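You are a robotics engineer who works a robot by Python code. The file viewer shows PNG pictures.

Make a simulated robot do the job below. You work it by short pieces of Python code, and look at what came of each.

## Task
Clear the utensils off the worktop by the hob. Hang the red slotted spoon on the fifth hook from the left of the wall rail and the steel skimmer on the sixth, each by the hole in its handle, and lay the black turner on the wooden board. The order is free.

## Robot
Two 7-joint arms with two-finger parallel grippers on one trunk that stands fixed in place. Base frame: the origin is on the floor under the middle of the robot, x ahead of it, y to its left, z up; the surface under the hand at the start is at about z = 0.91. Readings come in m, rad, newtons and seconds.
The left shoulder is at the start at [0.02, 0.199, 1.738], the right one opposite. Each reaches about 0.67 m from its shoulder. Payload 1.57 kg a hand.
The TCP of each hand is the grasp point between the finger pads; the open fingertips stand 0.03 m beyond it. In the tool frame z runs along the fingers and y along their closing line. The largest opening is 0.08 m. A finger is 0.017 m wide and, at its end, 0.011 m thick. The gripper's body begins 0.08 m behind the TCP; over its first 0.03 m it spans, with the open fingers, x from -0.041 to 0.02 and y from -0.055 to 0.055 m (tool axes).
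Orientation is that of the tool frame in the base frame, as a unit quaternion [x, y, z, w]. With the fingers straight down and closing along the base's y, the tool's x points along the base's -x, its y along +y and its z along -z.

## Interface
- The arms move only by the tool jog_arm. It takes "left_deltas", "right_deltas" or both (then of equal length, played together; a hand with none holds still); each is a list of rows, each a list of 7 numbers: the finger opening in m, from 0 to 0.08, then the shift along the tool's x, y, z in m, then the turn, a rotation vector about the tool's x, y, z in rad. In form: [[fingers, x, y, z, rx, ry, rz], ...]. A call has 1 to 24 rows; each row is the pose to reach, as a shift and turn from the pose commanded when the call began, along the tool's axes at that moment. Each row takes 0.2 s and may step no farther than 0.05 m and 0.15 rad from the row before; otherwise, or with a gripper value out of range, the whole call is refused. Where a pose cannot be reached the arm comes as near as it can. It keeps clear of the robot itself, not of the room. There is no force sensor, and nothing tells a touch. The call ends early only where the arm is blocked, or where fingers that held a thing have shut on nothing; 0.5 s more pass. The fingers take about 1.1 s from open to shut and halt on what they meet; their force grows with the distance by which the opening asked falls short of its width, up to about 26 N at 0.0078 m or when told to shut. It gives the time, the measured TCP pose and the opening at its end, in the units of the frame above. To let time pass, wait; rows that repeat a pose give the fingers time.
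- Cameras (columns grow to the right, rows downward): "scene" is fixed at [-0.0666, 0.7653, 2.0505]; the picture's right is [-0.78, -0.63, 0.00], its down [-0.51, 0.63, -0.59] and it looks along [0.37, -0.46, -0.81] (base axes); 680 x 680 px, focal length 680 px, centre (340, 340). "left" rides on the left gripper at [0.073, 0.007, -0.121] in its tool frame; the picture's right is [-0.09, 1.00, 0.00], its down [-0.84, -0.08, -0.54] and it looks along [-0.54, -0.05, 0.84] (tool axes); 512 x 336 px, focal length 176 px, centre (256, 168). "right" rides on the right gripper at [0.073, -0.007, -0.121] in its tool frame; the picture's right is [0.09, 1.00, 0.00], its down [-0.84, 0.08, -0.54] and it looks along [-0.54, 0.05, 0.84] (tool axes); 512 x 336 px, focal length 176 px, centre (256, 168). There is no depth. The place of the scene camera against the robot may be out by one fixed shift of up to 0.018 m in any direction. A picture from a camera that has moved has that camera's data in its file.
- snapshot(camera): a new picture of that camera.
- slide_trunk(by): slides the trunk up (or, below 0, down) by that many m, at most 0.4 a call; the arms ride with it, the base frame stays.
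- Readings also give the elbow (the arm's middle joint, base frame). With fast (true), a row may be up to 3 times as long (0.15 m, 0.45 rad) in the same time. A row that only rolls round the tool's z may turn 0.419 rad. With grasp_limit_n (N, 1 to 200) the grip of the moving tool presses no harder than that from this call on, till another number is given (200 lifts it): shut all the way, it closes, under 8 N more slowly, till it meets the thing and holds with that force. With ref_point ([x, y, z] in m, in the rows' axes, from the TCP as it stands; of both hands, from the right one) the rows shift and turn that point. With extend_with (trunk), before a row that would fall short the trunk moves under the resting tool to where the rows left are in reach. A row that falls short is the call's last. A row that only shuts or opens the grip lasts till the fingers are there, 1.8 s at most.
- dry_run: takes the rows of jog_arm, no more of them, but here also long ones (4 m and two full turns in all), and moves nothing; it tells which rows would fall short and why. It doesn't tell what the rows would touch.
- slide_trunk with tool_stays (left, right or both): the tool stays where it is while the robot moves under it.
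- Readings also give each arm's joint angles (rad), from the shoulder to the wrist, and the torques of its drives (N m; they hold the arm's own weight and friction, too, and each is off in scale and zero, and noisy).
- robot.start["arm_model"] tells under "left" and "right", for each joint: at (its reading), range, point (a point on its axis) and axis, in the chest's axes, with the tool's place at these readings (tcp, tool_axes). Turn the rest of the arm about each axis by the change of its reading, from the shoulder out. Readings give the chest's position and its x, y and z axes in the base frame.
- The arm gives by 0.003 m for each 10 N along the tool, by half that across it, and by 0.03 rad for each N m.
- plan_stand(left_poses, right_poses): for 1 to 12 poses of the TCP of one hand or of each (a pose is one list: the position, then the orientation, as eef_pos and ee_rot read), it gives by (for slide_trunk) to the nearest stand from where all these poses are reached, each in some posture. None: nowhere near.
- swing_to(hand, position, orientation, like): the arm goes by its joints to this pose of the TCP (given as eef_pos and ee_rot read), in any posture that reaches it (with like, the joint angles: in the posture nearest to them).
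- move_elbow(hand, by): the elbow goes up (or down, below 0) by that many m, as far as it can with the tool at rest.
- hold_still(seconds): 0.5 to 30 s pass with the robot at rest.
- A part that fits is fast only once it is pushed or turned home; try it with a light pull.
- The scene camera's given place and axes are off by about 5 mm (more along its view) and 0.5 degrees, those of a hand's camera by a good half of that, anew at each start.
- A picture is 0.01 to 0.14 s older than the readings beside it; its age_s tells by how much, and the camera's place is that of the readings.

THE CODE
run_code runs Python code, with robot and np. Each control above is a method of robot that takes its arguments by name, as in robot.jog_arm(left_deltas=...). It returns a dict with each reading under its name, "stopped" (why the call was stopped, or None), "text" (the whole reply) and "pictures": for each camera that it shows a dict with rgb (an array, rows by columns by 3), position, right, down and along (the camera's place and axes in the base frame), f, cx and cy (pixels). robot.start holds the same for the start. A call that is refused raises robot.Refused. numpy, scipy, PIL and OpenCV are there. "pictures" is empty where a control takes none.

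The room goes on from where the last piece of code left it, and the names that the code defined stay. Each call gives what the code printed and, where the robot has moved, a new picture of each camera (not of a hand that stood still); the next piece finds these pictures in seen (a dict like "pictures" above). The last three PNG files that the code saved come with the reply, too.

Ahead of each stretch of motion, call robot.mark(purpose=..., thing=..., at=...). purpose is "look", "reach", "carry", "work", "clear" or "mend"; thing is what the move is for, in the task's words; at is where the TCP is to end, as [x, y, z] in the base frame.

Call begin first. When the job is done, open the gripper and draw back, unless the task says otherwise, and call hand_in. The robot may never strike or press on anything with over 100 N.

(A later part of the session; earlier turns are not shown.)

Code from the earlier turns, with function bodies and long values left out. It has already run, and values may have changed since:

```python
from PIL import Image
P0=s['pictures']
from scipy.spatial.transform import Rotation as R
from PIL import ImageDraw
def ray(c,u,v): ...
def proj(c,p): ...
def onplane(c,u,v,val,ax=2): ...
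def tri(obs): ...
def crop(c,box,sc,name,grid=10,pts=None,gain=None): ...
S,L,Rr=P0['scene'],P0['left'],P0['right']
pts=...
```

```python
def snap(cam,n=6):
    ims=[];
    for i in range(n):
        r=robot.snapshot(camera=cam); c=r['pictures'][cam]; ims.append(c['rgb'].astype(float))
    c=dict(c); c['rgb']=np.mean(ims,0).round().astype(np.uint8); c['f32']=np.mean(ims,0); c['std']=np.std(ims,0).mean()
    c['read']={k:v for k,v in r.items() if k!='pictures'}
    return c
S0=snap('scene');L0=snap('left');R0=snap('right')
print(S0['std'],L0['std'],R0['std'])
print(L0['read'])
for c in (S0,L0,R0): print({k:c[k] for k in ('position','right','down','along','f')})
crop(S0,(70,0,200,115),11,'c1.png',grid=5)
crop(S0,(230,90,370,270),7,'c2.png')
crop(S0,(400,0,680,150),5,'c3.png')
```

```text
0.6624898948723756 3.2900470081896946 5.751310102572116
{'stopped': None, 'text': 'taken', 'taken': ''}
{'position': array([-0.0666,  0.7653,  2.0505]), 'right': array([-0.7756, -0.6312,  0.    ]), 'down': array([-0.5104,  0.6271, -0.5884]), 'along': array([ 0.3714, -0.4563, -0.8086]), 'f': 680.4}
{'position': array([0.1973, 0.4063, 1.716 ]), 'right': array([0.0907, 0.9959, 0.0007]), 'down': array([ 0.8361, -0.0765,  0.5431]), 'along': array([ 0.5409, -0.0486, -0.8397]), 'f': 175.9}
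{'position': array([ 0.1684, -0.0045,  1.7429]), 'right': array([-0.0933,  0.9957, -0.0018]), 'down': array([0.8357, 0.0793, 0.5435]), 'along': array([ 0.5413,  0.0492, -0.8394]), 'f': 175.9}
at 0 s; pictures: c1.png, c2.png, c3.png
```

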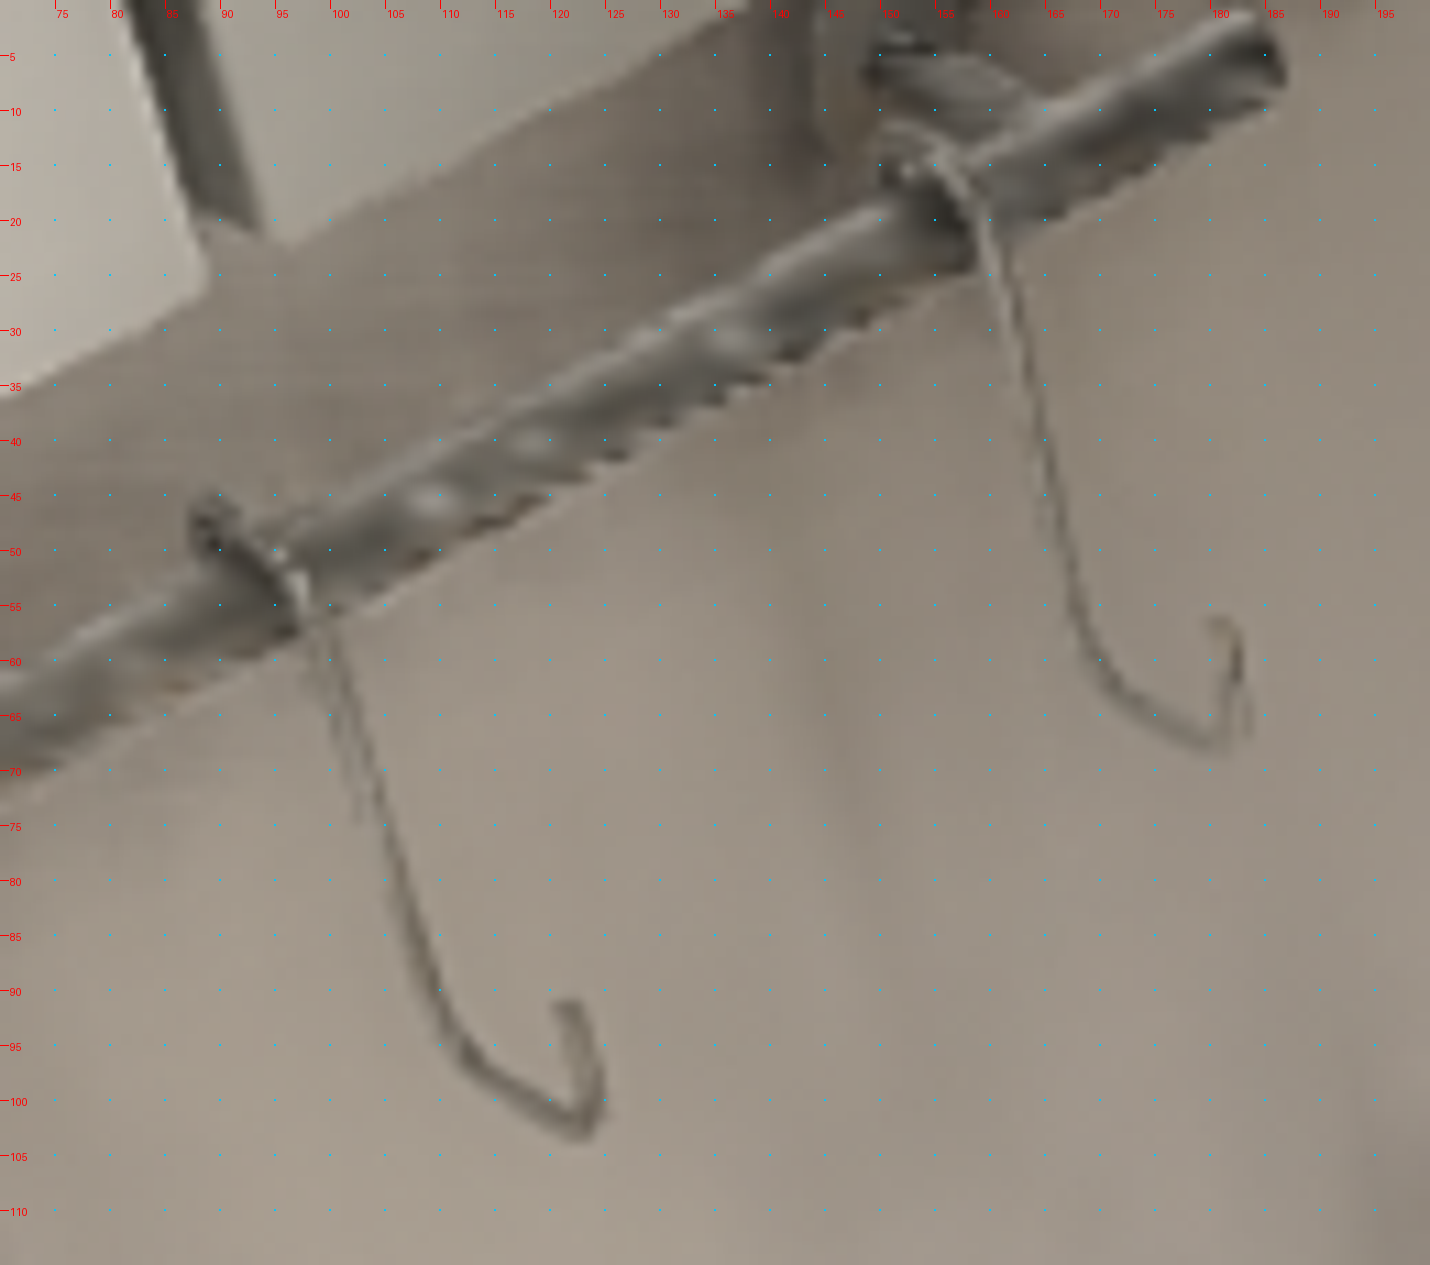

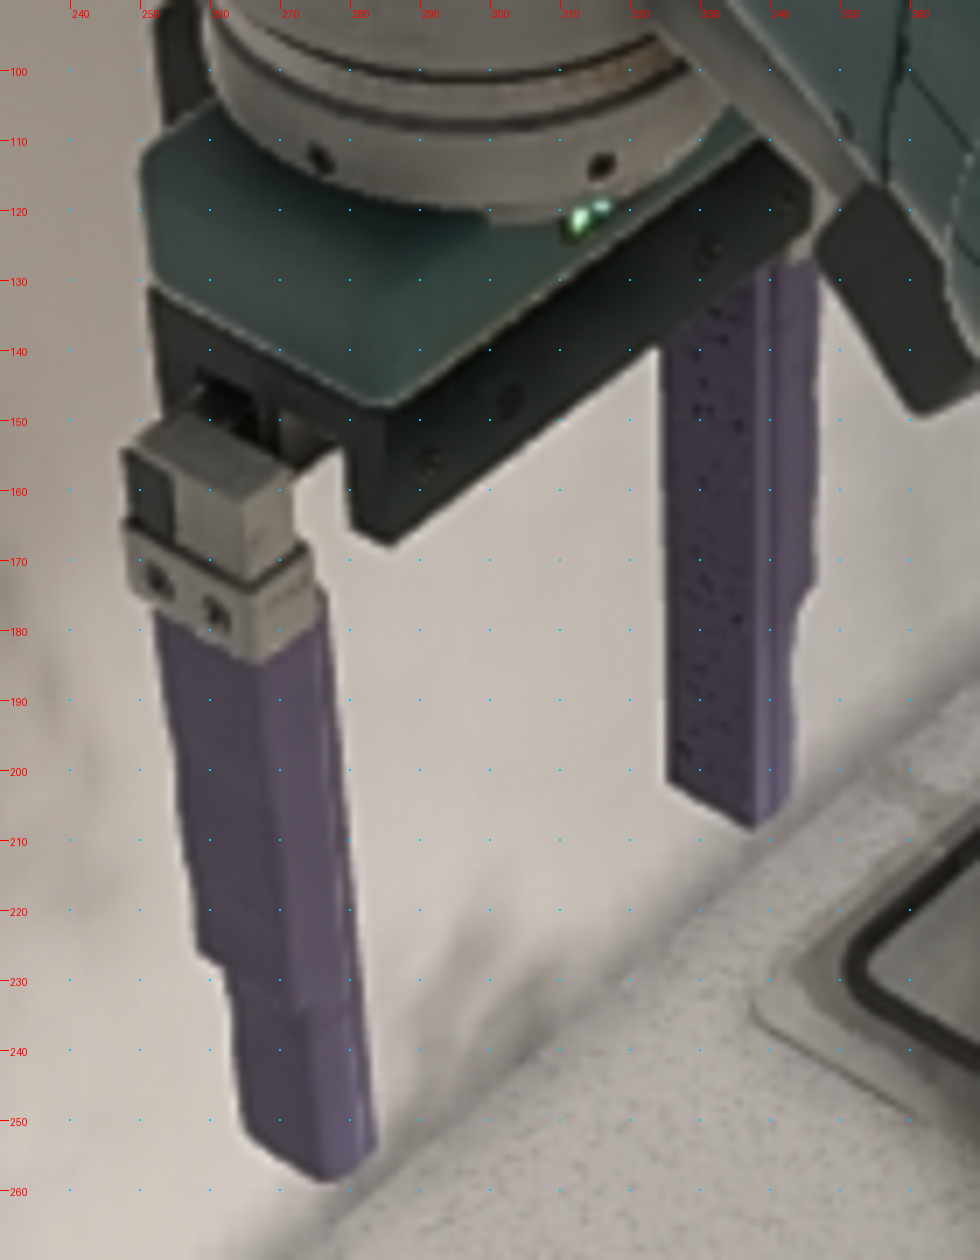

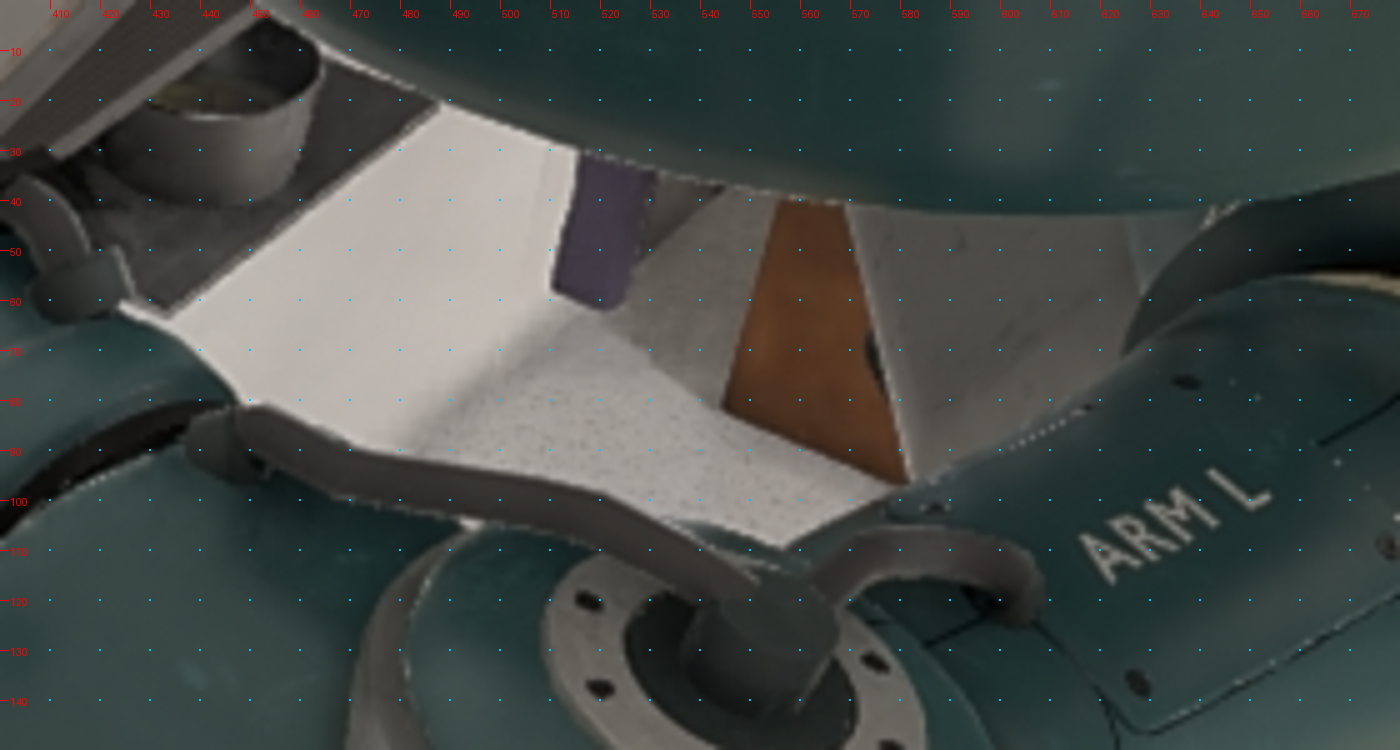

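```python
def pose(r,h='left'):
    return np.array(r[h+'_eef_pos']),R.from_quat(r[h+'_ee_rot']).as_matrix()
pL0,RL0=pose(robot.start); pR0,RR0=pose(robot.start,'right')
def tips(p,Rm,g=0.08):
    return np.array([p+Rm@np.array([x,s*(g/2+t),0.03]) for s in (-1,1) for x in (-.0085,.0085) for t in (0,0.011)])
print(proj(S0,tips(pL0,RL0)));print(proj(L0,tips(pL0,RL0)));print(proj(S0,tips(pR0,RR0)))
crop(L0,(100,130,430,330),5,'c1.png',pts=proj(L0,tips(pL0,RL0)))
crop(S0,(230,90,370,270),7,'c2.png',pts=proj(S0,tips(pL0,RL0)))
crop(R0,(80,120,410,320),5,'c3.png',pts=proj(R0,tips(pR0,RR0)))
```

```text
[[328.4369 201.0059]
 [335.1448 195.3784]
 [341.172  208.145 ]
 [347.8493 202.4161]
 [276.6221 244.4754]
 [269.0517 250.8265]
 [289.565  252.4227]
 [282.0207 258.8955]]
[[216.7501 157.0345]
 [205.8065 157.9377]
 [212.8605 141.2264]
 [201.3177 142.2326]
 [298.4617 150.2903]
 [309.9975 149.3382]
 [299.1752 133.7025]
 [311.3793 132.6387]]
[[548.0439  25.4982]
 [552.3036  21.8735]
 [560.1651  30.0994]
 [564.3849  26.4209]
 [515.491   53.1979]
 [510.7863  57.2011]
 [527.9052  58.2206]
 [523.2411  62.2863]]
at 0 s; pictures: c1.png, c2.png, c3.png
```

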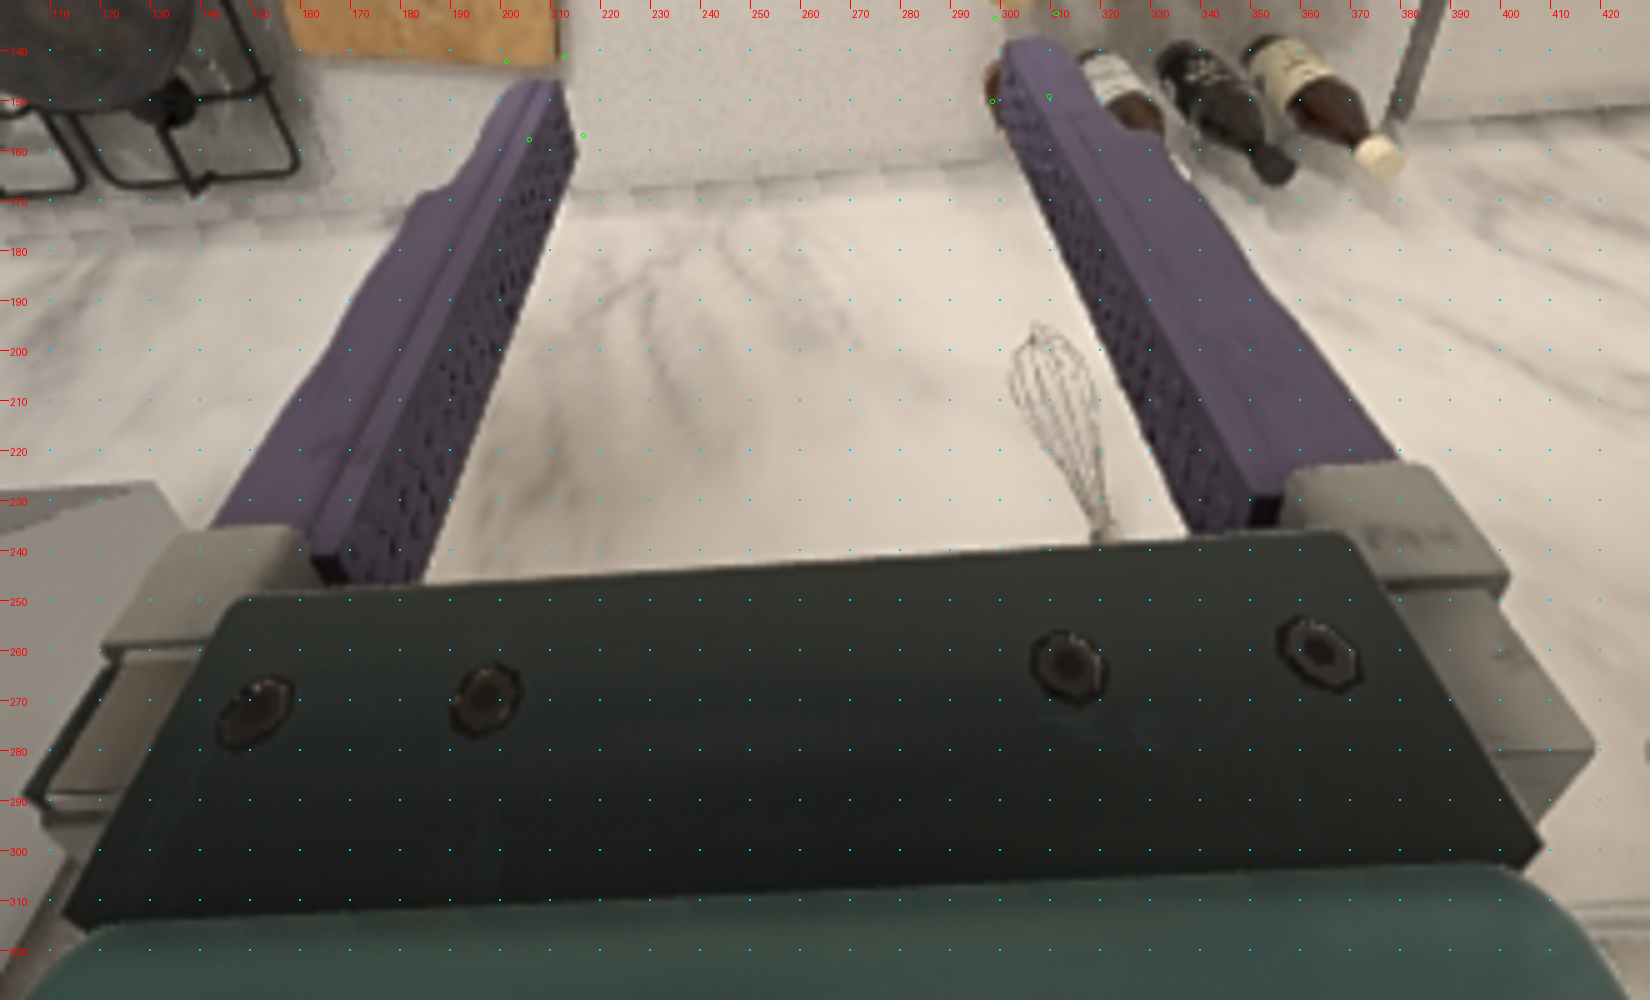

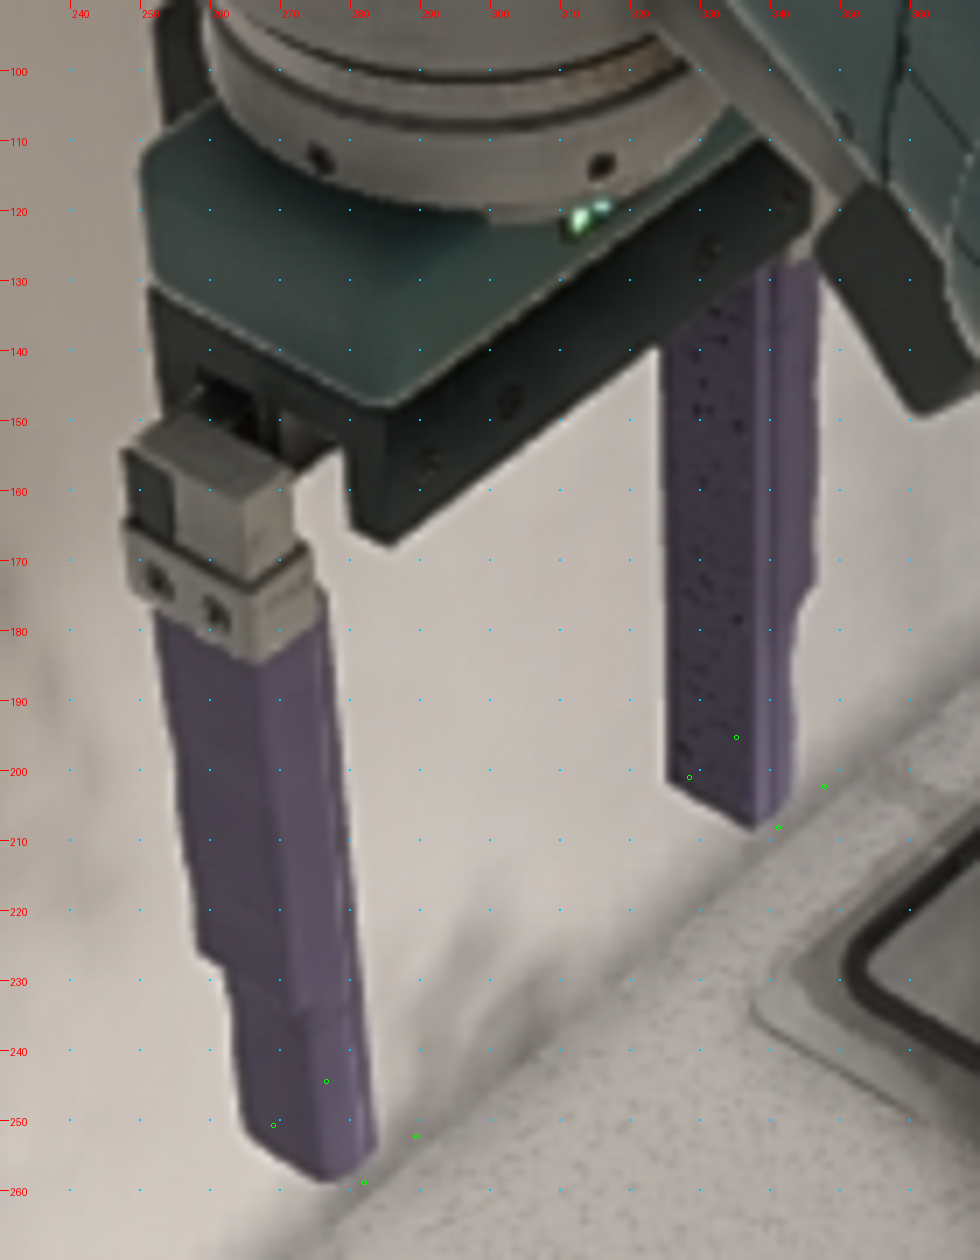

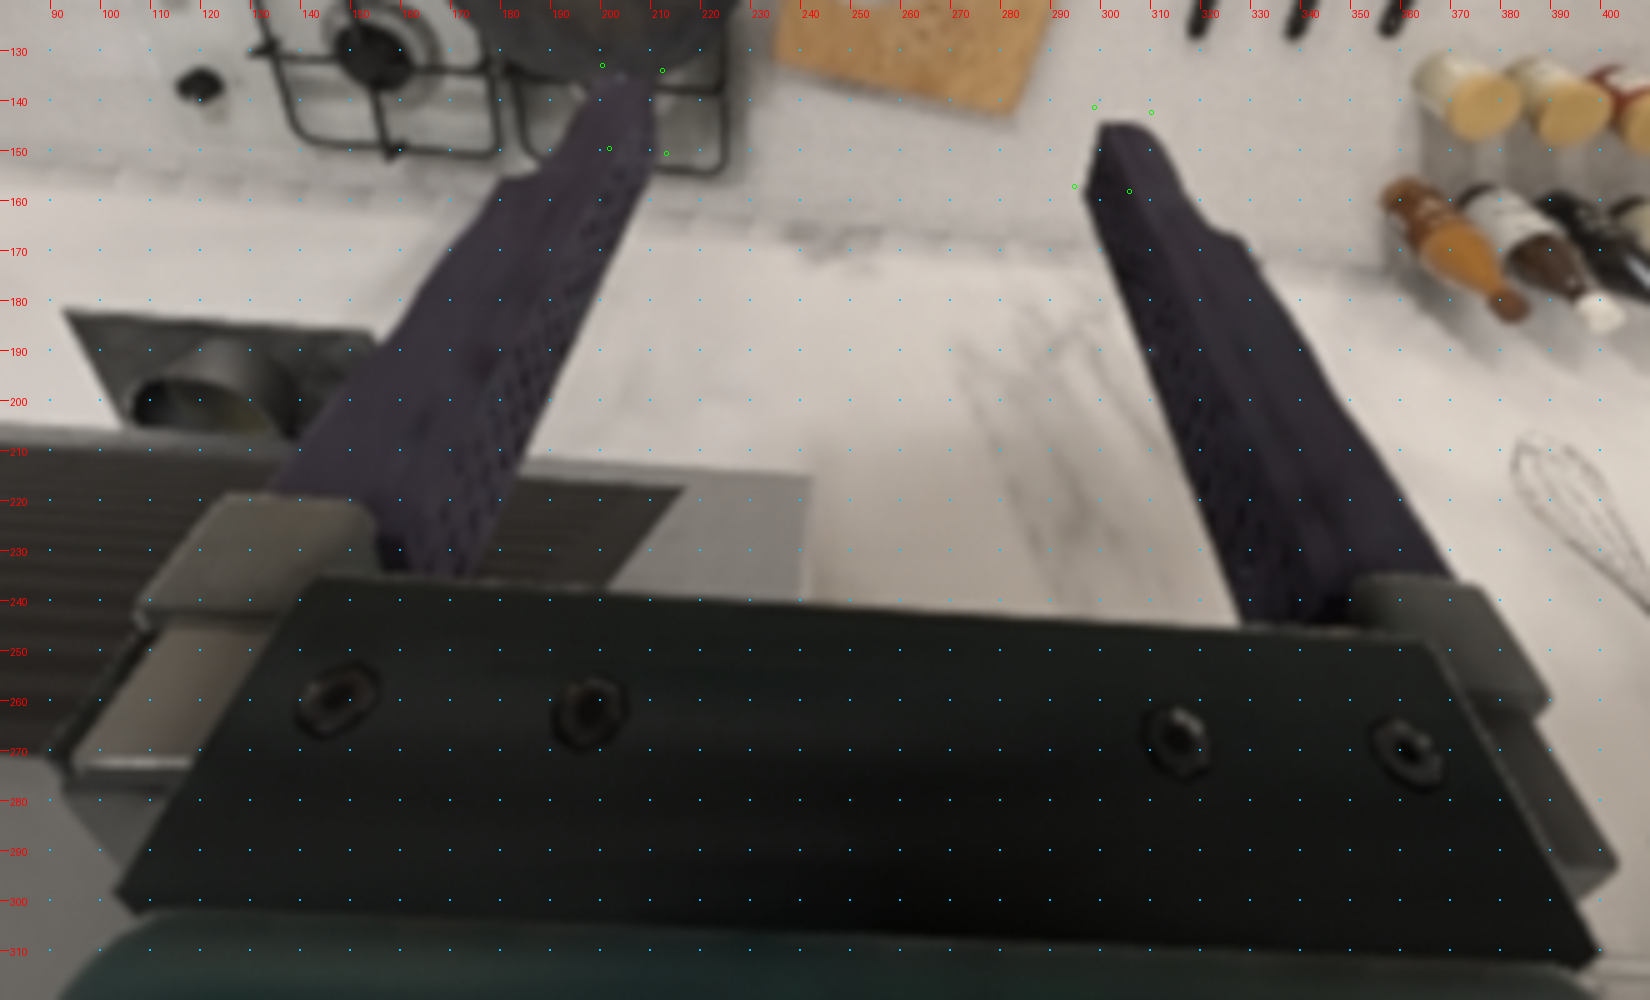

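```python
from scipy.optimize import least_squares
V={}   # views
def addview(name,cam,c,rd):
    V[name]=dict(cam=cam,c=c,L=pose(rd,'left'),R=pose(rd,'right'))
addview('S0','scene',S0,robot.start);addview('L0','left',L0,robot.start);addview('R0','right',R0,robot.start)
OBS=[] # (point, frame, view, u, v, sigma); frame 'W','L','R'
PRI={} # point priors (mean, sigma)
nm={id(S):'S0',id(L):'L0',id(Rr):'R0'}
for k,o in pts.items():
    for c,u,v in o: OBS.append((k,'W',nm[id(c)],u,v,1.5 if k in('hook4top','whisk') else 0.6))
def ob(k,fr,*a,s=0.6):
    for i in range(0,len(a),3): OBS.append((k,fr,a[i],a[i+1],a[i+2],s))
# gripper features
ob('scr1','L','L0',151,272.3,'S0',342.5,118.5); ob('scr1','R','R0',147.3,260)
ob('scr2','L','L0',197,269.8,'S0',331.3,125.7); ob('scr2','R','R0',198,262.2)
ob('scr3','L','L0',313.8,263.4,'S0',303,147); ob('scr3','R','R0',315.4,268.2)
ob('scr4','L','L0',363.8,260.5,'S0',291.3,156); ob('scr4','R','R0',361.5,270.4)
ob('tA','L','L0',215.4,160.7,'S0',325.2,201.7)
ob('tB','L','L0',211.8,145.8,'S0',337.8,208.8); ob('tB','R','R0',210.8,135.8)
ob('tC','L','L0',300.3,154); ob('tC','R','R0',296.6,158.8)
ob('tD','L','L0',301,138); ob('tD','R','R0',300.2,144.3)
ob('brd_bl','W','S0',297.3,328.5,'R0',282.5,143.5,'L0',211.5,143.3,s=1.0)
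for k,(x,y) in dict(tA=(-.0085,-.04),tB=(.0085,-.04),tC=(-.0085,.04),tD=(.0085,.04)).items(): PRI[k]=(np.array([x,y,0.029]),np.array([.0005,.0003,.002]))
for k,y in dict(scr1=-.036,scr2=-.02,scr3=.02,scr4=.036).items(): PRI[k]=(np.array([0.02,y,-0.09]),np.array([.001,.02,.02]))
CAL={k:np.zeros(8) for k in('scene','left','right')}
def fix(c,e):
    M=np.stack([c['right'],c['down'],c['along']],1); U,_,Vt=np.linalg.svd(M); M=U@Vt
    M2=M@R.from_rotvec(e[3:6]).as_matrix()
    d=dict(c); d['position']=c['position']+M@e[:3]; d['right'],d['down'],d['along']=M2.T; d['f']=c['f']*(1+e[6]); d['k1']=e[7]
    return d
def proj(c,p):
    d=np.array(p)-c['position']; z=d@c['along']; x=(d@c['right'])/z; y=(d@c['down'])/z
    s=1+c.get('k1',0)*(x*x+y*y)
    return np.stack([c['cx']+c['f']*x*s,c['cy']+c['f']*y*s],-1)
def ray(c,u,v):
    x0=(u-c['cx'])/c['f'];y0=(v-c['cy'])/c['f'];x,y=x0,y0
    for i in range(8):
        s=1+c.get('k1',0)*(x*x+y*y);x,y=x0/s,y0/s
    d=c['along']+c['right']*x+c['down']*y
    return np.array(c['position']),d/np.linalg.norm(d)
def cam(n): return fix(V[n]['c'],CAL[V[n]['cam']])
PT={}
EXTRA=[lambda P:[(P['scr1'][1]+P['scr4'][1])/.0003,(P['scr2'][1]+P['scr3'][1])/.0003]+[(P['scr1'][a]-P[k][a])/.0001 for k in('scr2','scr3','scr4') for a in(0,2)]+[(P['tA'][2]-P[k][2])/.0002 for k in('tB','tC','tD')]]
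def BA(sf=1e-4,sk=1e-4,verbose=True):
    names=sorted({o[0] for o in OBS})
    for k in names:
        if k not in PT:
            PT[k]=PRI[k][0].copy() if k in PRI else tri([(cam(o[2]),o[3],o[4]) for o in OBS if o[0]==k])[0]
    cams=['scene','left','right']
    sig={'scene':[.01,.01,.012,.008,.008,.008,sf,sk],'left':[.002,.002,.003,.004,.004,.004,sf,sk],'right':[.002,.002,.003,.004,.004,.004,sf,sk]}
    x0=np.concatenate([CAL[c] for c in cams]+[PT[k] for k in names])
    vs=sorted({o[2] for o in OBS}); idx={k:i for i,k in enumerate(names)}
    G={}
    for v in vs:
        ii=[i for i,o in enumerate(OBS) if o[2]==v]
        G[v]=(ii,np.array([idx[OBS[i][0]] for i in ii]),np.array([np.eye(3) if OBS[i][1]=='W' else V[v][OBS[i][1]][1] for i in ii]),np.array([np.zeros(3) if OBS[i][1]=='W' else V[v][OBS[i][1]][0] for i in ii]),np.array([OBS[i][3:5] for i in ii]),np.array([OBS[i][5] for i in ii]))
    def res(x,raw=False):
        E={c:x[8*i:8*i+8] for i,c in enumerate(cams)}; X=x[24:].reshape(-1,3); P={k:X[i] for i,k in enumerate(names)}
        out=np.zeros((len(OBS),2))
        for v in vs:
            ii,pi,Rm,t,uv,s=G[v]; c=fix(V[v]['c'],E[V[v]['cam']])
            e=proj(c,np.einsum('nij,nj->ni',Rm,X[pi])+t)-uv
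            out[ii]=e if raw else e/s[:,None]
        if raw: return out
        r=[out.ravel()]+[E[c]/sig[c] for c in cams]+[(P[k]-PRI[k][0])/PRI[k][1] for k in PRI if k in P]+[np.array(f(P)) for f in EXTRA]
        return np.concatenate(r)
    so=least_squares(res,x0,x_scale=1e-3,loss='soft_l1',f_scale=2)
    x=so.x; sd=np.sqrt(np.diag(np.linalg.pinv(so.jac.T@so.jac)))
    for i,c in enumerate(cams): CAL[c]=x[8*i:8*i+8].copy(); print(c,CAL[c],'+-',sd[8*i:8*i+8])
    e=res(x,True)
    for i,k in enumerate(names):
        PT[k]=x[24+3*i:27+3*i].copy()
        if verbose is True or (verbose and any(k.startswith(q) for q in verbose)): print(k,PT[k],'sd',np.round(sd[24+3*i:27+3*i]*1e3,1),' '.join('%s(%.1f,%.1f)'%(o[2],*e[j]) for j,o in enumerate(OBS) if o[0]==k))
    print('cost',so.cost,len(so.fun)-len(x))
BA(sf=0.02,sk=0.02,verbose=False)
BA()
```

```text
scene [ 0.0056 -0.0066  0.0034 -0.004  -0.0011 -0.0087  0.0072 -0.002 ] +- [0.0024 0.0036 0.0083 0.0043 0.0035 0.0034 0.0103 0.0168]
left [-0.001  -0.0026  0.0013  0.0034  0.0027  0.0013  0.0105 -0.0078] +- [0.0003 0.0007 0.0012 0.0031 0.0024 0.0025 0.0078 0.0103]
right [ 0.0007 -0.0023  0.0019 -0.0047 -0.0027  0.0021  0.0103 -0.0032] +- [0.0003 0.0007 0.0013 0.0031 0.0028 0.0023 0.009  0.0078]
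cost 20.947925538686775 106
scene [ 0.0042 -0.0053  0.007  -0.0026  0.0011 -0.0085  0.     -0.    ] +- [0.0022 0.003  0.0037 0.0038 0.0031 0.0033 0.0001 0.0001]
left [-0.001  -0.0026  0.0021  0.0027  0.0029  0.0012  0.     -0.    ] +- [0.0003 0.0007 0.0011 0.0029 0.0024 0.0025 0.0001 0.0001]
right [ 0.0007 -0.0023  0.0028 -0.0058 -0.0029  0.0017  0.      0.    ] +- [0.0002 0.0007 0.0011 0.003  0.0023 0.0023 0.0001 0.0001]
brd_bl [0.5333 0.1602 0.9284] sd [5.1 3.8 9.2] S0(-0.5,-0.4) R0(-0.1,-0.9) L0(-0.2,-0.6)
egg1 [0.2269 0.6209 0.9396] sd [2.3 2.2 4.8] S0(-0.0,-0.1) L0(0.2,-0.0) R0(-0.1,-0.2)
egg2 [0.2283 0.6927 0.9338] sd [2.4 2.5 4.9] S0(-0.1,-0.1) L0(0.1,-0.4) R0(-0.2,0.1)
hook4tip [0.6198 0.4487 1.5405] sd [2.4 1.6 2. ] S0(0.0,0.0) R0(-0.0,0.1)
hook4top [0.6541 0.4489 1.584 ] sd [3.7 2.3 2.7] S0(-0.2,-1.0) R0(0.5,-2.3)
jar1 [0.4586 0.5824 0.9877] sd [2.8 2.2 5. ] S0(-0.1,-0.1) L0(0.2,0.1) R0(-0.1,-0.7)
jar2 [0.4578 0.6669 0.9904] sd [2.8 2.5 5. ] S0(-0.0,-0.1) L0(0.1,-0.1) R0(-0.1,-0.0)
jar3 [0.4582 0.7501 0.9914] sd [2.9 2.8 5. ] S0(0.2,0.2) L0(-0.1,0.3) R0(0.1,0.6)
jar4 [0.4585 0.8346 0.9903] sd [3.  3.3 5.1] S0(0.1,0.1) L0(-0.2,-0.0) R0(0.1,0.5)
scr1 [ 0.0195 -0.0329 -0.0893] sd [0.4 0.4 1.1] L0(-0.0,-0.1) S0(-0.3,-0.5) R0(0.1,-0.3)
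scr2 [ 0.0195 -0.018  -0.0893] sd [0.4 0.2 1.1] L0(-0.1,-0.0) S0(-0.1,0.5) R0(-0.1,0.1)
scr3 [ 0.0195  0.0181 -0.0893] sd [0.4 0.2 1.1] L0(-0.1,0.1) S0(0.4,0.1) R0(0.1,0.0)
scr4 [ 0.0195  0.0329 -0.0893] sd [0.4 0.4 1.1] L0(-0.1,0.2) S0(0.2,0.1) R0(0.2,0.1)
sk_hole [0.431  0.3242 0.9261] sd [2.9 2.  5.9] S0(0.4,0.2) L0(0.1,0.4) R0(0.1,0.8)
sk_neck [0.3227 0.3228 0.9207] sd [2.5 1.9 5.5] S0(0.0,0.1) L0(-0.2,0.3) R0(0.1,-0.1)
sp_bowl [0.1926 0.5071 0.9216] sd [2.3 1.9 4.8] S0(-0.3,-0.1) L0(-0.2,-0.1) R0(-0.1,-0.5)
sp_hole [0.4119 0.5067 0.9259] sd [2.8 2.  5.5] S0(0.3,0.2) L0(0.1,0.2) R0(0.1,0.9)
sp_neck [0.3034 0.5069 0.9223] sd [2.4 1.9 5.1] S0(-0.2,-0.1) L0(-0.0,-0.2) R0(-0.1,-0.3)
sp_slot [0.1465 0.5088 0.9173] sd [2.2 1.9 4.8] S0(0.0,0.0) L0(-0.1,0.1) R0(0.1,-0.1)
tA [-0.0081 -0.0402  0.028 ] sd [0.4 0.3 1. ] L0(0.7,0.1) S0(-0.2,-0.3)
tB [ 0.0085 -0.0402  0.028 ] sd [0.4 0.3 1. ] L0(0.4,-0.6) S0(-0.3,-0.2) R0(0.0,0.2)
tC [-0.0082  0.0402  0.028 ] sd [0.4 0.3 1. ] L0(-0.2,-0.1) R0(-0.6,0.4)
tD [0.0081 0.0401 0.0279] sd [0.4 0.3 1. ] L0(-0.1,-0.1) R0(-0.4,-0.5)
tu_blade [0.2054 0.4173 0.9174] sd [2.2 1.8 5. ] S0(-0.2,-0.0) L0(-0.2,-0.3) R0(-0.0,-0.1)
tu_hole [0.423  0.418  0.9265] sd [2.9 2.  5.7] S0(0.4,0.2) L0(0.2,0.4) R0(0.0,0.9)
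tu_neck [0.3146 0.4173 0.9243] sd [2.4 1.8 5.2] S0(-0.1,0.0) L0(-0.2,0.0) R0(0.1,-0.1)
whisk [0.6337 0.5487 1.3995] sd [4.2 2.4 3.7] S0(-0.4,-0.8) R0(0.2,-0.9) L0(0.1,-1.2)
cost 22.25735584068955 106
at 0 s; pictures: none, as the robot has not moved
```

```python
Sc,Lc,Rc=cam('S0'),cam('L0'),cam('R0')
print('tips on x=.62')
for n,c,u,v in [('h6',Sc,180.8,56.8),('h5',Sc,121.5,91.5),('h4',Sc,56,130),('h4',Rc,422.3,290.3),('h3',Rc,460.3,292.3),('h2',Rc,497.7,294.3),('h1',Lc,442.5,283.5)]:
    print(n,onplane(c,u,v,0.62,0),onplane(c,u,v,1.5405,2))
print('hook5 scene')
y5=onplane(Sc,121.5,91.5,0.62,0)[1]
for u,v in [(98,55),(103,73),(109,90),(112,95.5),(117,99.5),(122,102.5),(123.7,101.5),(123.8,98),(121.5,91.5)]: print(onplane(Sc,u,v,y5,1))
print('hook1 left')
y1=onplane(Lc,442.5,283.5,0.62,0)[1]
for u,v in [(454,315),(442,298.5),(431,283.5),(429.8,280),(431.5,277),(435,275.3),(438,277.5),(442.5,283.5)]: print(onplane(Lc,u,v,y1,1))
print('hook2 right')
y2=onplane(Rc,497.7,294.3,0.62,0)[1]
for u,v in [(506,318),(494,304.5),(484,294),(482.5,291),(484.5,288.5),(488,287.3),(491.5,288.7),(497.7,294.3)]: print(onplane(Rc,u,v,y2,1))
print('wall',onplane(Lc,250,166.5,0.91),onplane(Sc,200,327,0.91))
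print('edge',onplane(Lc,230,15,0.91),onplane(Sc,400,577,0.91))
print('board',[onplane(Sc,u,v,0.93) for u,v in [(296.5,328),(382,267),(507,368),(420,443)]])
print('board',[onplane(Lc,u,v,0.93) for u,v in [(211.5,143.3),(159,140.5),(137.5,51.7),(204.5,56)]])
print('cab edge',[onplane(Sc,50,46,x,0) for x in (.3,.33,.36,.39)])
print('hood',tri([(Lc,130.5,226.3),(Rc,242,215.3)]))
print('hood front', [onplane(Rc,40,269,z,2) for z in (1.55,1.6,1.65)])
print('panhandle',tri([(Lc,35,22),(Sc,614,293)]))
print('chest', [ray(Rc,257,120)[0]+t*ray(Rc,257,120)[1] for t in (.05,.1,.15,.2,.25)], [onplane(Sc,582,97,y,1) for y in (0,.03,.06)],[onplane(Sc,570,42,y,1) for y in (0,.03,.06)])
```

```text
tips on x=.62
h6 [0.62   0.25   1.5405] [0.62   0.25   1.5405]
h5 [0.62   0.3497 1.5403] [0.6198 0.3498 1.5405]
h4 [0.62   0.4487 1.54  ] [0.6194 0.449  1.5405]
h4 [0.62   0.4492 1.5401] [0.6192 0.4483 1.5405]
h3 [0.62   0.5484 1.5406] [0.6202 0.5487 1.5405]
h2 [0.62   0.6479 1.5412] [0.6215 0.6501 1.5405]
h1 [0.62   0.7487 1.5404] [0.6198 0.7485 1.5405]
hook5 scene
[0.6492 0.3497 1.5781]
[0.6503 0.3497 1.5534]
[0.6484 0.3497 1.5302]
[0.6452 0.3497 1.5236]
[0.636  0.3497 1.5218]
[0.6263 0.3497 1.5217]
[0.6216 0.3497 1.5253]
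[0.619  0.3497 1.5315]
[0.62   0.3497 1.5403]
hook1 left
[0.6515 0.7487 1.5821]
[0.6499 0.7487 1.5554]
[0.6486 0.7487 1.5278]
[0.6446 0.7487 1.5225]
[0.634  0.7487 1.5213]
[0.6219 0.7487 1.5237]
[0.619  0.7487 1.5294]
[0.62   0.7487 1.5404]
hook2 right
[0.649  0.6479 1.58  ]
[0.6476 0.6479 1.5532]
[0.6478 0.6479 1.5298]
[0.6449 0.6479 1.5239]
[0.6354 0.6479 1.5218]
[0.6256 0.6479 1.523 ]
[0.6212 0.6479 1.5281]
[0.62   0.6479 1.5412]
wall [0.698  0.3306 0.91  ] [0.7005 0.2775 0.91  ]
edge [0.072  0.3289 0.91  ] [0.0711 0.4255 0.91  ]
board [array([0.5331, 0.1612, 0.93  ]), array([ 0.5001, -0.0845,  0.93  ]), array([ 0.1483, -0.0305,  0.93  ]), array([0.1846, 0.2135, 0.93  ])]
board [array([0.536 , 0.1611, 0.93  ]), array([ 0.4985, -0.0861,  0.93  ]), array([ 0.1469, -0.028 ,  0.93  ]), array([0.1825, 0.2157, 0.93  ])]
cab edge [array([0.3   , 0.5768, 1.8268]), array([0.33  , 0.562 , 1.8086]), array([0.36  , 0.5473, 1.7904]), array([0.39  , 0.5325, 1.7722])]
hood (array([ 0.5962, -0.0103,  1.3597]), [array([-0. ,  0.1]), array([ 0. , -0.1])])
hood front [array([ 0.5834, -0.418 ,  1.55  ]), array([ 0.4737, -0.3086,  1.6   ]), array([ 0.3639, -0.1992,  1.65  ])]
panhandle (array([ 0.0582, -0.2257,  1.0497]), [array([-0., -0.]), array([-0.,  0.])])
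chest [array([ 0.1833, -0.0023,  1.6917]), array([ 0.1987, -0.0008,  1.6442]), array([0.2141, 0.0007, 1.5966]), array([0.2294, 0.0022, 1.5491]), array([0.2448, 0.0037, 1.5015])] [array([0.1695, 0.    , 1.5474]), array([0.1602, 0.03  , 1.5672]), array([0.1509, 0.06  , 1.5871])] [array([0.2042, 0.    , 1.606 ]), array([0.1936, 0.03  , 1.6236]), array([0.1829, 0.06  , 1.6411])]
at 0 s; pictures: none, as the robot has not moved
```

```python
print('hood slope',onplane(Lc,0,270,-0.01,1))
AM=robot.start['arm_model']['left']
def fk(q,zc):
    Rm=np.eye(3);t=np.zeros(3);P=[]
    for i in range(7):
        a=np.array(AM['axis'][i]);a=a/np.linalg.norm(a);p=np.array(AM['point'][i])
        P.append(Rm@p+t)
        Q=R.from_rotvec(a*(q[i]-AM['at'][i])).as_matrix()
        t=Rm@(p-Q@p)+t;Rm=Rm@Q
    o=np.array([0,0,zc])
    return Rm@np.array(AM['tcp'])+t+o,Rm@np.array(AM['tool_axes']).T,np.array(P)+o
RD=np.diag([-1.,1,-1])
def ori(tilt=0,yaw=0,roll=0):
    return R.from_euler('z',yaw,degrees=True).as_matrix()@R.from_euler('x',roll,degrees=True).as_matrix()@R.from_euler('y',-tilt,degrees=True).as_matrix()@RD
print(ori(35)[:,2])
for q4 in (0.035,.2,.3,.4,.5,.6,.7,.8,1.0):
    q=np.array(AM['at']);q[3]=q4;P=fk(q,0)[2];print(q4,np.linalg.norm(P[5]-P[1]))
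def P7(p,Rm): return [float(x) for x in list(p)+list(R.from_matrix(Rm).as_quat())]
print(robot.plan_stand(left_poses=[P7([.33,.417,.942],ori()),P7([.41,.10,.962],ori(0,-9))])['text'])
print(robot.plan_stand(left_poses=[P7([.33,.323,.94],ori(35)),P7([.32,.507,.94],ori(35))])['text'])
for y in (.25,.35):
  for al in (25,30,35):
    ps=[]
    for th,h in ((10,[.62,y,1.553]),(45,[.623,y,1.524]),(86,[.634,y,1.52])):
        u=np.array([np.cos(np.radians(th)),0,np.sin(np.radians(th))]);Rm=ori(al+th)
        p=np.array(h)-0.085*u-0.018*Rm[:,2];ps.append(P7(p,Rm));print('  wrist',p-.21*Rm[:,2],end='')
    print('\n',y,al,robot.plan_stand(left_poses=ps)['text'])
```

```text
hood slope [ 0.4371 -0.01    1.5691]
[ 0.5736  0.     -0.8192]
0.035 0.46081061199141876
0.2 0.4629074751965412
0.3 0.4626482238341284
0.4 0.4612344154604582
0.5 0.45866960070018853
0.6 0.4549602213379145
0.7 0.4501155950965118
0.8 0.44414789368775226
1.0 0.428906044492507
by: -0.6
by: -0.6
  wrist [0.4055 0.25   1.725 ]  wrist [0.3486 0.25   1.5419]  wrist [0.4152 0.25   1.3535]
 0.25 25 by: None
  wrist [0.3897 0.25   1.7129]  wrist [0.3427 0.25   1.5229]  wrist [0.4231 0.25   1.3353]
 0.25 30 by: None
  wrist [0.3751 0.25   1.6995]  wrist [0.3384 0.25   1.5035]  wrist [0.4326 0.25   1.3178]
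 0.25 35 by: None
  wrist [0.4055 0.35   1.725 ]  wrist [0.3486 0.35   1.5419]  wrist [0.4152 0.35   1.3535]
 0.35 25 by: None
  wrist [0.3897 0.35   1.7129]  wrist [0.3427 0.35   1.5229]  wrist [0.4231 0.35   1.3353]
 0.35 30 by: None
  wrist [0.3751 0.35   1.6995]  wrist [0.3384 0.35   1.5035]  wrist [0.4326 0.35   1.3178]
 0.35 35 by: None
at 0 s; pictures: scene
```

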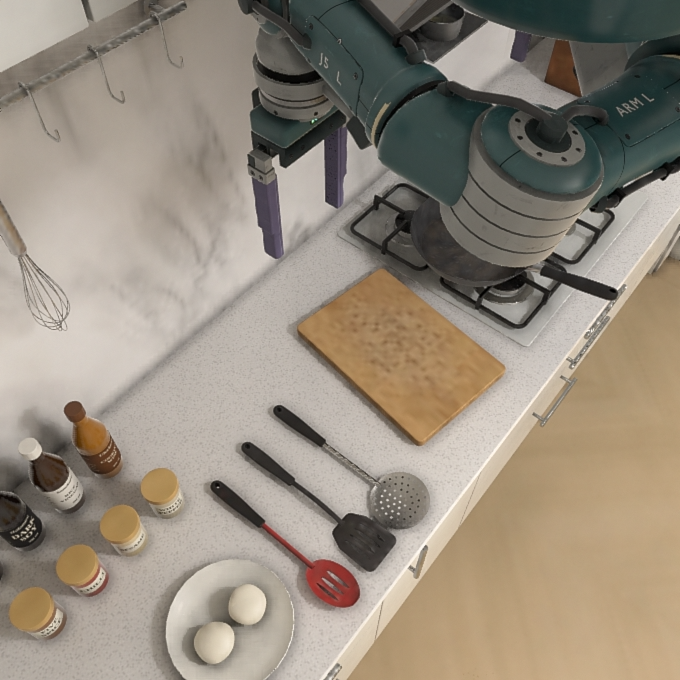

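```python
CMD=[pL0.copy(),RL0.copy()]
def rel(p,Rm,g,base=None):
    p0,R0_=base or CMD
    return [float(g)]+[float(x) for x in R0_.T@(np.array(p)-p0)]+[float(x) for x in R.from_matrix(R0_.T@Rm).as_rotvec()]
def dry(ps,dz=0):
    r=robot.dry_run(left_deltas=[rel(np.array(p)+[0,0,dz],Rm,0.04) for p,Rm in ps]); return r['text']
for dz in (.4,.45):
    print(dz,dry([([.33,.417,1.0],ori()),([.33,.417,.942],ori()),([.33,.417,1.0],ori()),([.41,.10,1.0],ori(0,-9)),([.41,.10,.962],ori(0,-9)),([.32,.323,1.0],ori(35)),([.33,.323,.94],ori(35)),([.31,.507,.94],ori(35))],dz))
def hp(h,th,al,d=.085):
    u=np.array([np.cos(np.radians(th)),0,np.sin(np.radians(th))]);Rm=ori(al+th)
    return np.array(h)-d*u-0.018*Rm[:,2],Rm
for y in (.25,.35):
  for dz in (.15,.2,.25,.3,.35):
    ps=[hp(h,th,30) for th,h in ((10,[.55,y,1.553]),(10,[.62,y,1.553]),(10,[.62,y,1.533]),(45,[.623,y,1.524]),(65,[.628,y,1.521]),(75,[.631,y,1.52]),(86,[.634,y,1.52]))]
    print(y,dz,dry(ps,dz))
```

```text
0.4 left hand would fall short: row 1, 2, 3, 4, 5, 6, 7, 8 (row 1: the arm would meet the robot's body; short by 0.05 m and 0.0 rad; another posture of the arm reaches the last pose; with extend_with the robot looks for a place from which the rows are in reach)
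0.45 left hand would fall short: row 1, 2, 3, 4, 5, 6, 7 (row 1: the arm would meet the robot's body; short by 0.017 m and 0.0 rad; another posture of the arm reaches the last pose; with extend_with the robot looks for a place from which the rows are in reach)
0.25 0.15 left hand would fall short: row 1, 2, 3, 4, 5, 6, 7 (row 1: the arm would meet the robot's body; short by 0.257 m and 0.681 rad; the last pose is in reach with the trunk moved by -0.15 m; with extend_with the robot looks for a place from which the rows are in reach)
0.25 0.2 left hand would fall short: row 1, 2, 3, 4, 5, 6, 7 (row 1: the arm would meet the robot's body; short by 0.283 m and 0.681 rad; another posture of the arm reaches the last pose; with extend_with the robot looks for a place from which the rows are in reach)
0.25 0.25 left hand would fall short: row 1, 2, 3, 4, 5, 6, 7 (row 1: the arm would meet the robot's body; short by 0.313 m and 0.681 rad; another posture of the arm reaches the last pose; with extend_with the robot looks for a place from which the rows are in reach)
0.25 0.3 left hand would fall short: row 1, 2, 3, 4, 5, 6, 7 (row 1: the arm would meet the robot's body; short by 0.348 m and 0.698 rad; another posture of the arm reaches the last pose; with extend_with the robot looks for a place from which the rows are in reach)
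0.25 0.35 left hand would fall short: row 1, 2, 3, 4, 5, 6, 7 (row 1: the arm would meet the robot's body; short by 0.386 m and 0.698 rad; another posture of the arm reaches the last pose; with extend_with the robot looks for a place from which the rows are in reach)
0.35 0.15 left hand would fall short: row 1, 2, 3, 4, 5, 6, 7 (row 1: the arm would meet the robot's body; short by 0.214 m and 0.681 rad; the last pose is in reach with the trunk moved by -0.1 m; with extend_with the robot looks for a place from which the rows are in reach)
0.35 0.2 left hand would fall short: row 1, 2, 3, 4, 5, 6, 7 (row 1: the arm would meet the robot's body; short by 0.244 m and 0.681 rad; the last pose is in reach with the trunk moved by -0.05 m; with extend_with the robot looks for a place from which the rows are in reach)
0.35 0.25 left hand would fall short: row 1, 2, 3, 4, 5, 6, 7 (row 1: the arm would meet the robot's body; short by 0.278 m and 0.681 rad; another posture of the arm reaches the last pose; with extend_with the robot looks for a place from which the rows are in reach)
0.35 0.3 left hand would fall short: row 1, 2, 3, 4, 5, 6, 7 (row 1: the arm would meet the robot's body; short by 0.317 m and 0.681 rad; another posture of the arm reaches the last pose; with extend_with the robot looks for a place from which the rows are in reach)
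0.35 0.35 left hand would fall short: row 1, 2, 3, 4, 5, 6, 7 (row 1: the arm would meet the robot's body; short by 0.358 m and 0.698 rad; another posture of the arm reaches the last pose; with extend_with the robot looks for a place from which the rows are in reach)
at 0 s; pictures: scene
```

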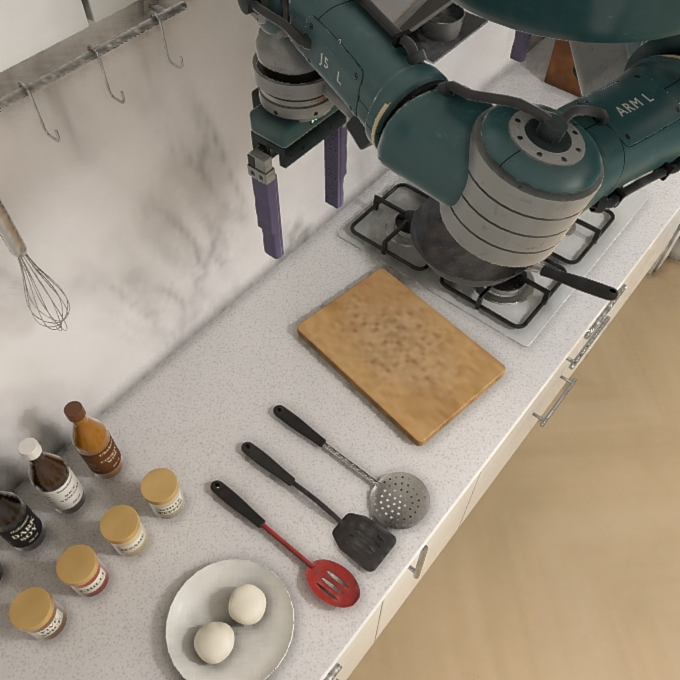

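```python
r=robot.dry_run(left_deltas=[rel([.27,.4,1.55],ori(),.08)]);print(r)
for p,Rm,n in [([.33,.417,1.594],ori(),''),([.40,.417,1.594],ori(),''),([.27,.4,1.4],ori(),''),([.27,.4,1.3],ori(),''),([.33,.417,1.5],ori(),''),([.33,.417,1.45],ori(),''),([.33,.417,1.40],ori(),''),([.33,.3,1.45],ori(),''),([.33,.2,1.45],ori(),''),([.41,.1,1.45],ori(),''),([.39,.4,1.63],ori(35),35),([.33,.4,1.5],ori(35),35),([.33,.32,1.4],ori(35),35),([.33,.5,1.4],ori(35),35),([.5,.35,1.7],ori(45),45),([.27,.4,1.7],ori(),'')]:
    print(p,n,dry([(p,Rm)]))
```

```text
{'stopped': None, 'text': 'every row is in reach', 'every row is in reach': '', 'pictures': {}}
[0.33, 0.417, 1.594]  left hand would fall short: row 1 (row 1: the arm would meet the robot's body; short by 0.029 m and 0.0 rad; another posture of the arm reaches the last pose; with extend_with the robot looks for a place from which the rows are in reach)
[0.4, 0.417, 1.594]  left hand would fall short: row 1 (row 1: the arm would meet the robot's body; short by 0.098 m and 0.0 rad; another posture of the arm reaches the last pose; with extend_with the robot looks for a place from which the rows are in reach)
[0.27, 0.4, 1.4]  every row is in reach
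[0.27, 0.4, 1.3]  left hand would fall short: row 1 (row 1: the arm would meet the robot's body; short by 0.085 m and 0.0 rad; another posture of the arm reaches the last pose; with extend_with the robot looks for a place from which the rows are in reach)
[0.33, 0.417, 1.5]  every row is in reach
[0.33, 0.417, 1.45]  left hand would fall short: row 1 (row 1: the arm would meet the robot's body; short by 0.017 m and 0.0 rad; another posture of the arm reaches the last pose; with extend_with the robot looks for a place from which the rows are in reach)
[0.33, 0.417, 1.4]  left hand would fall short: row 1 (row 1: the arm would meet the robot's body; short by 0.05 m and 0.0 rad; another posture of the arm reaches the last pose; with extend_with the robot looks for a place from which the rows are in reach)
[0.33, 0.3, 1.45]  left hand would fall short: row 1 (row 1: the arm would meet the robot's body; short by 0.054 m and 0.0 rad; another posture of the arm reaches the last pose; with extend_with the robot looks for a place from which the rows are in reach)
[0.33, 0.2, 1.45]  left hand would fall short: row 1 (row 1: the arm would meet the robot's body; short by 0.126 m and 0.0 rad; another posture of the arm reaches the last pose; with extend_with the robot looks for a place from which the rows are in reach)
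[0.41, 0.1, 1.45]  left hand would fall short: row 1 (row 1: the arm would meet the robot's body; short by 0.258 m and 0.0 rad; another posture of the arm reaches the last pose; with extend_with the robot looks for a place from which the rows are in reach)
[0.39, 0.4, 1.63] 35 every row is in reach
[0.33, 0.4, 1.5] 35 every row is in reach
[0.33, 0.32, 1.4] 35 every row is in reach
[0.33, 0.5, 1.4] 35 every row is in reach
[0.5, 0.35, 1.7] 45 left hand would fall short: row 1 (row 1: the arm would meet the robot's body; short by 0.236 m and 0.733 rad; another posture of the arm reaches the last pose; with extend_with the robot looks for a place from which the rows are in reach)
[0.27, 0.4, 1.7]  left hand would fall short: row 1 (row 1: the arm would meet the robot's body; short by 0.102 m and 0.0 rad; the last pose is in reach with the trunk moved by 0.1 m; with extend_with the robot looks for a place from which the rows are in reach)
at 0 s; pictures: scene
```

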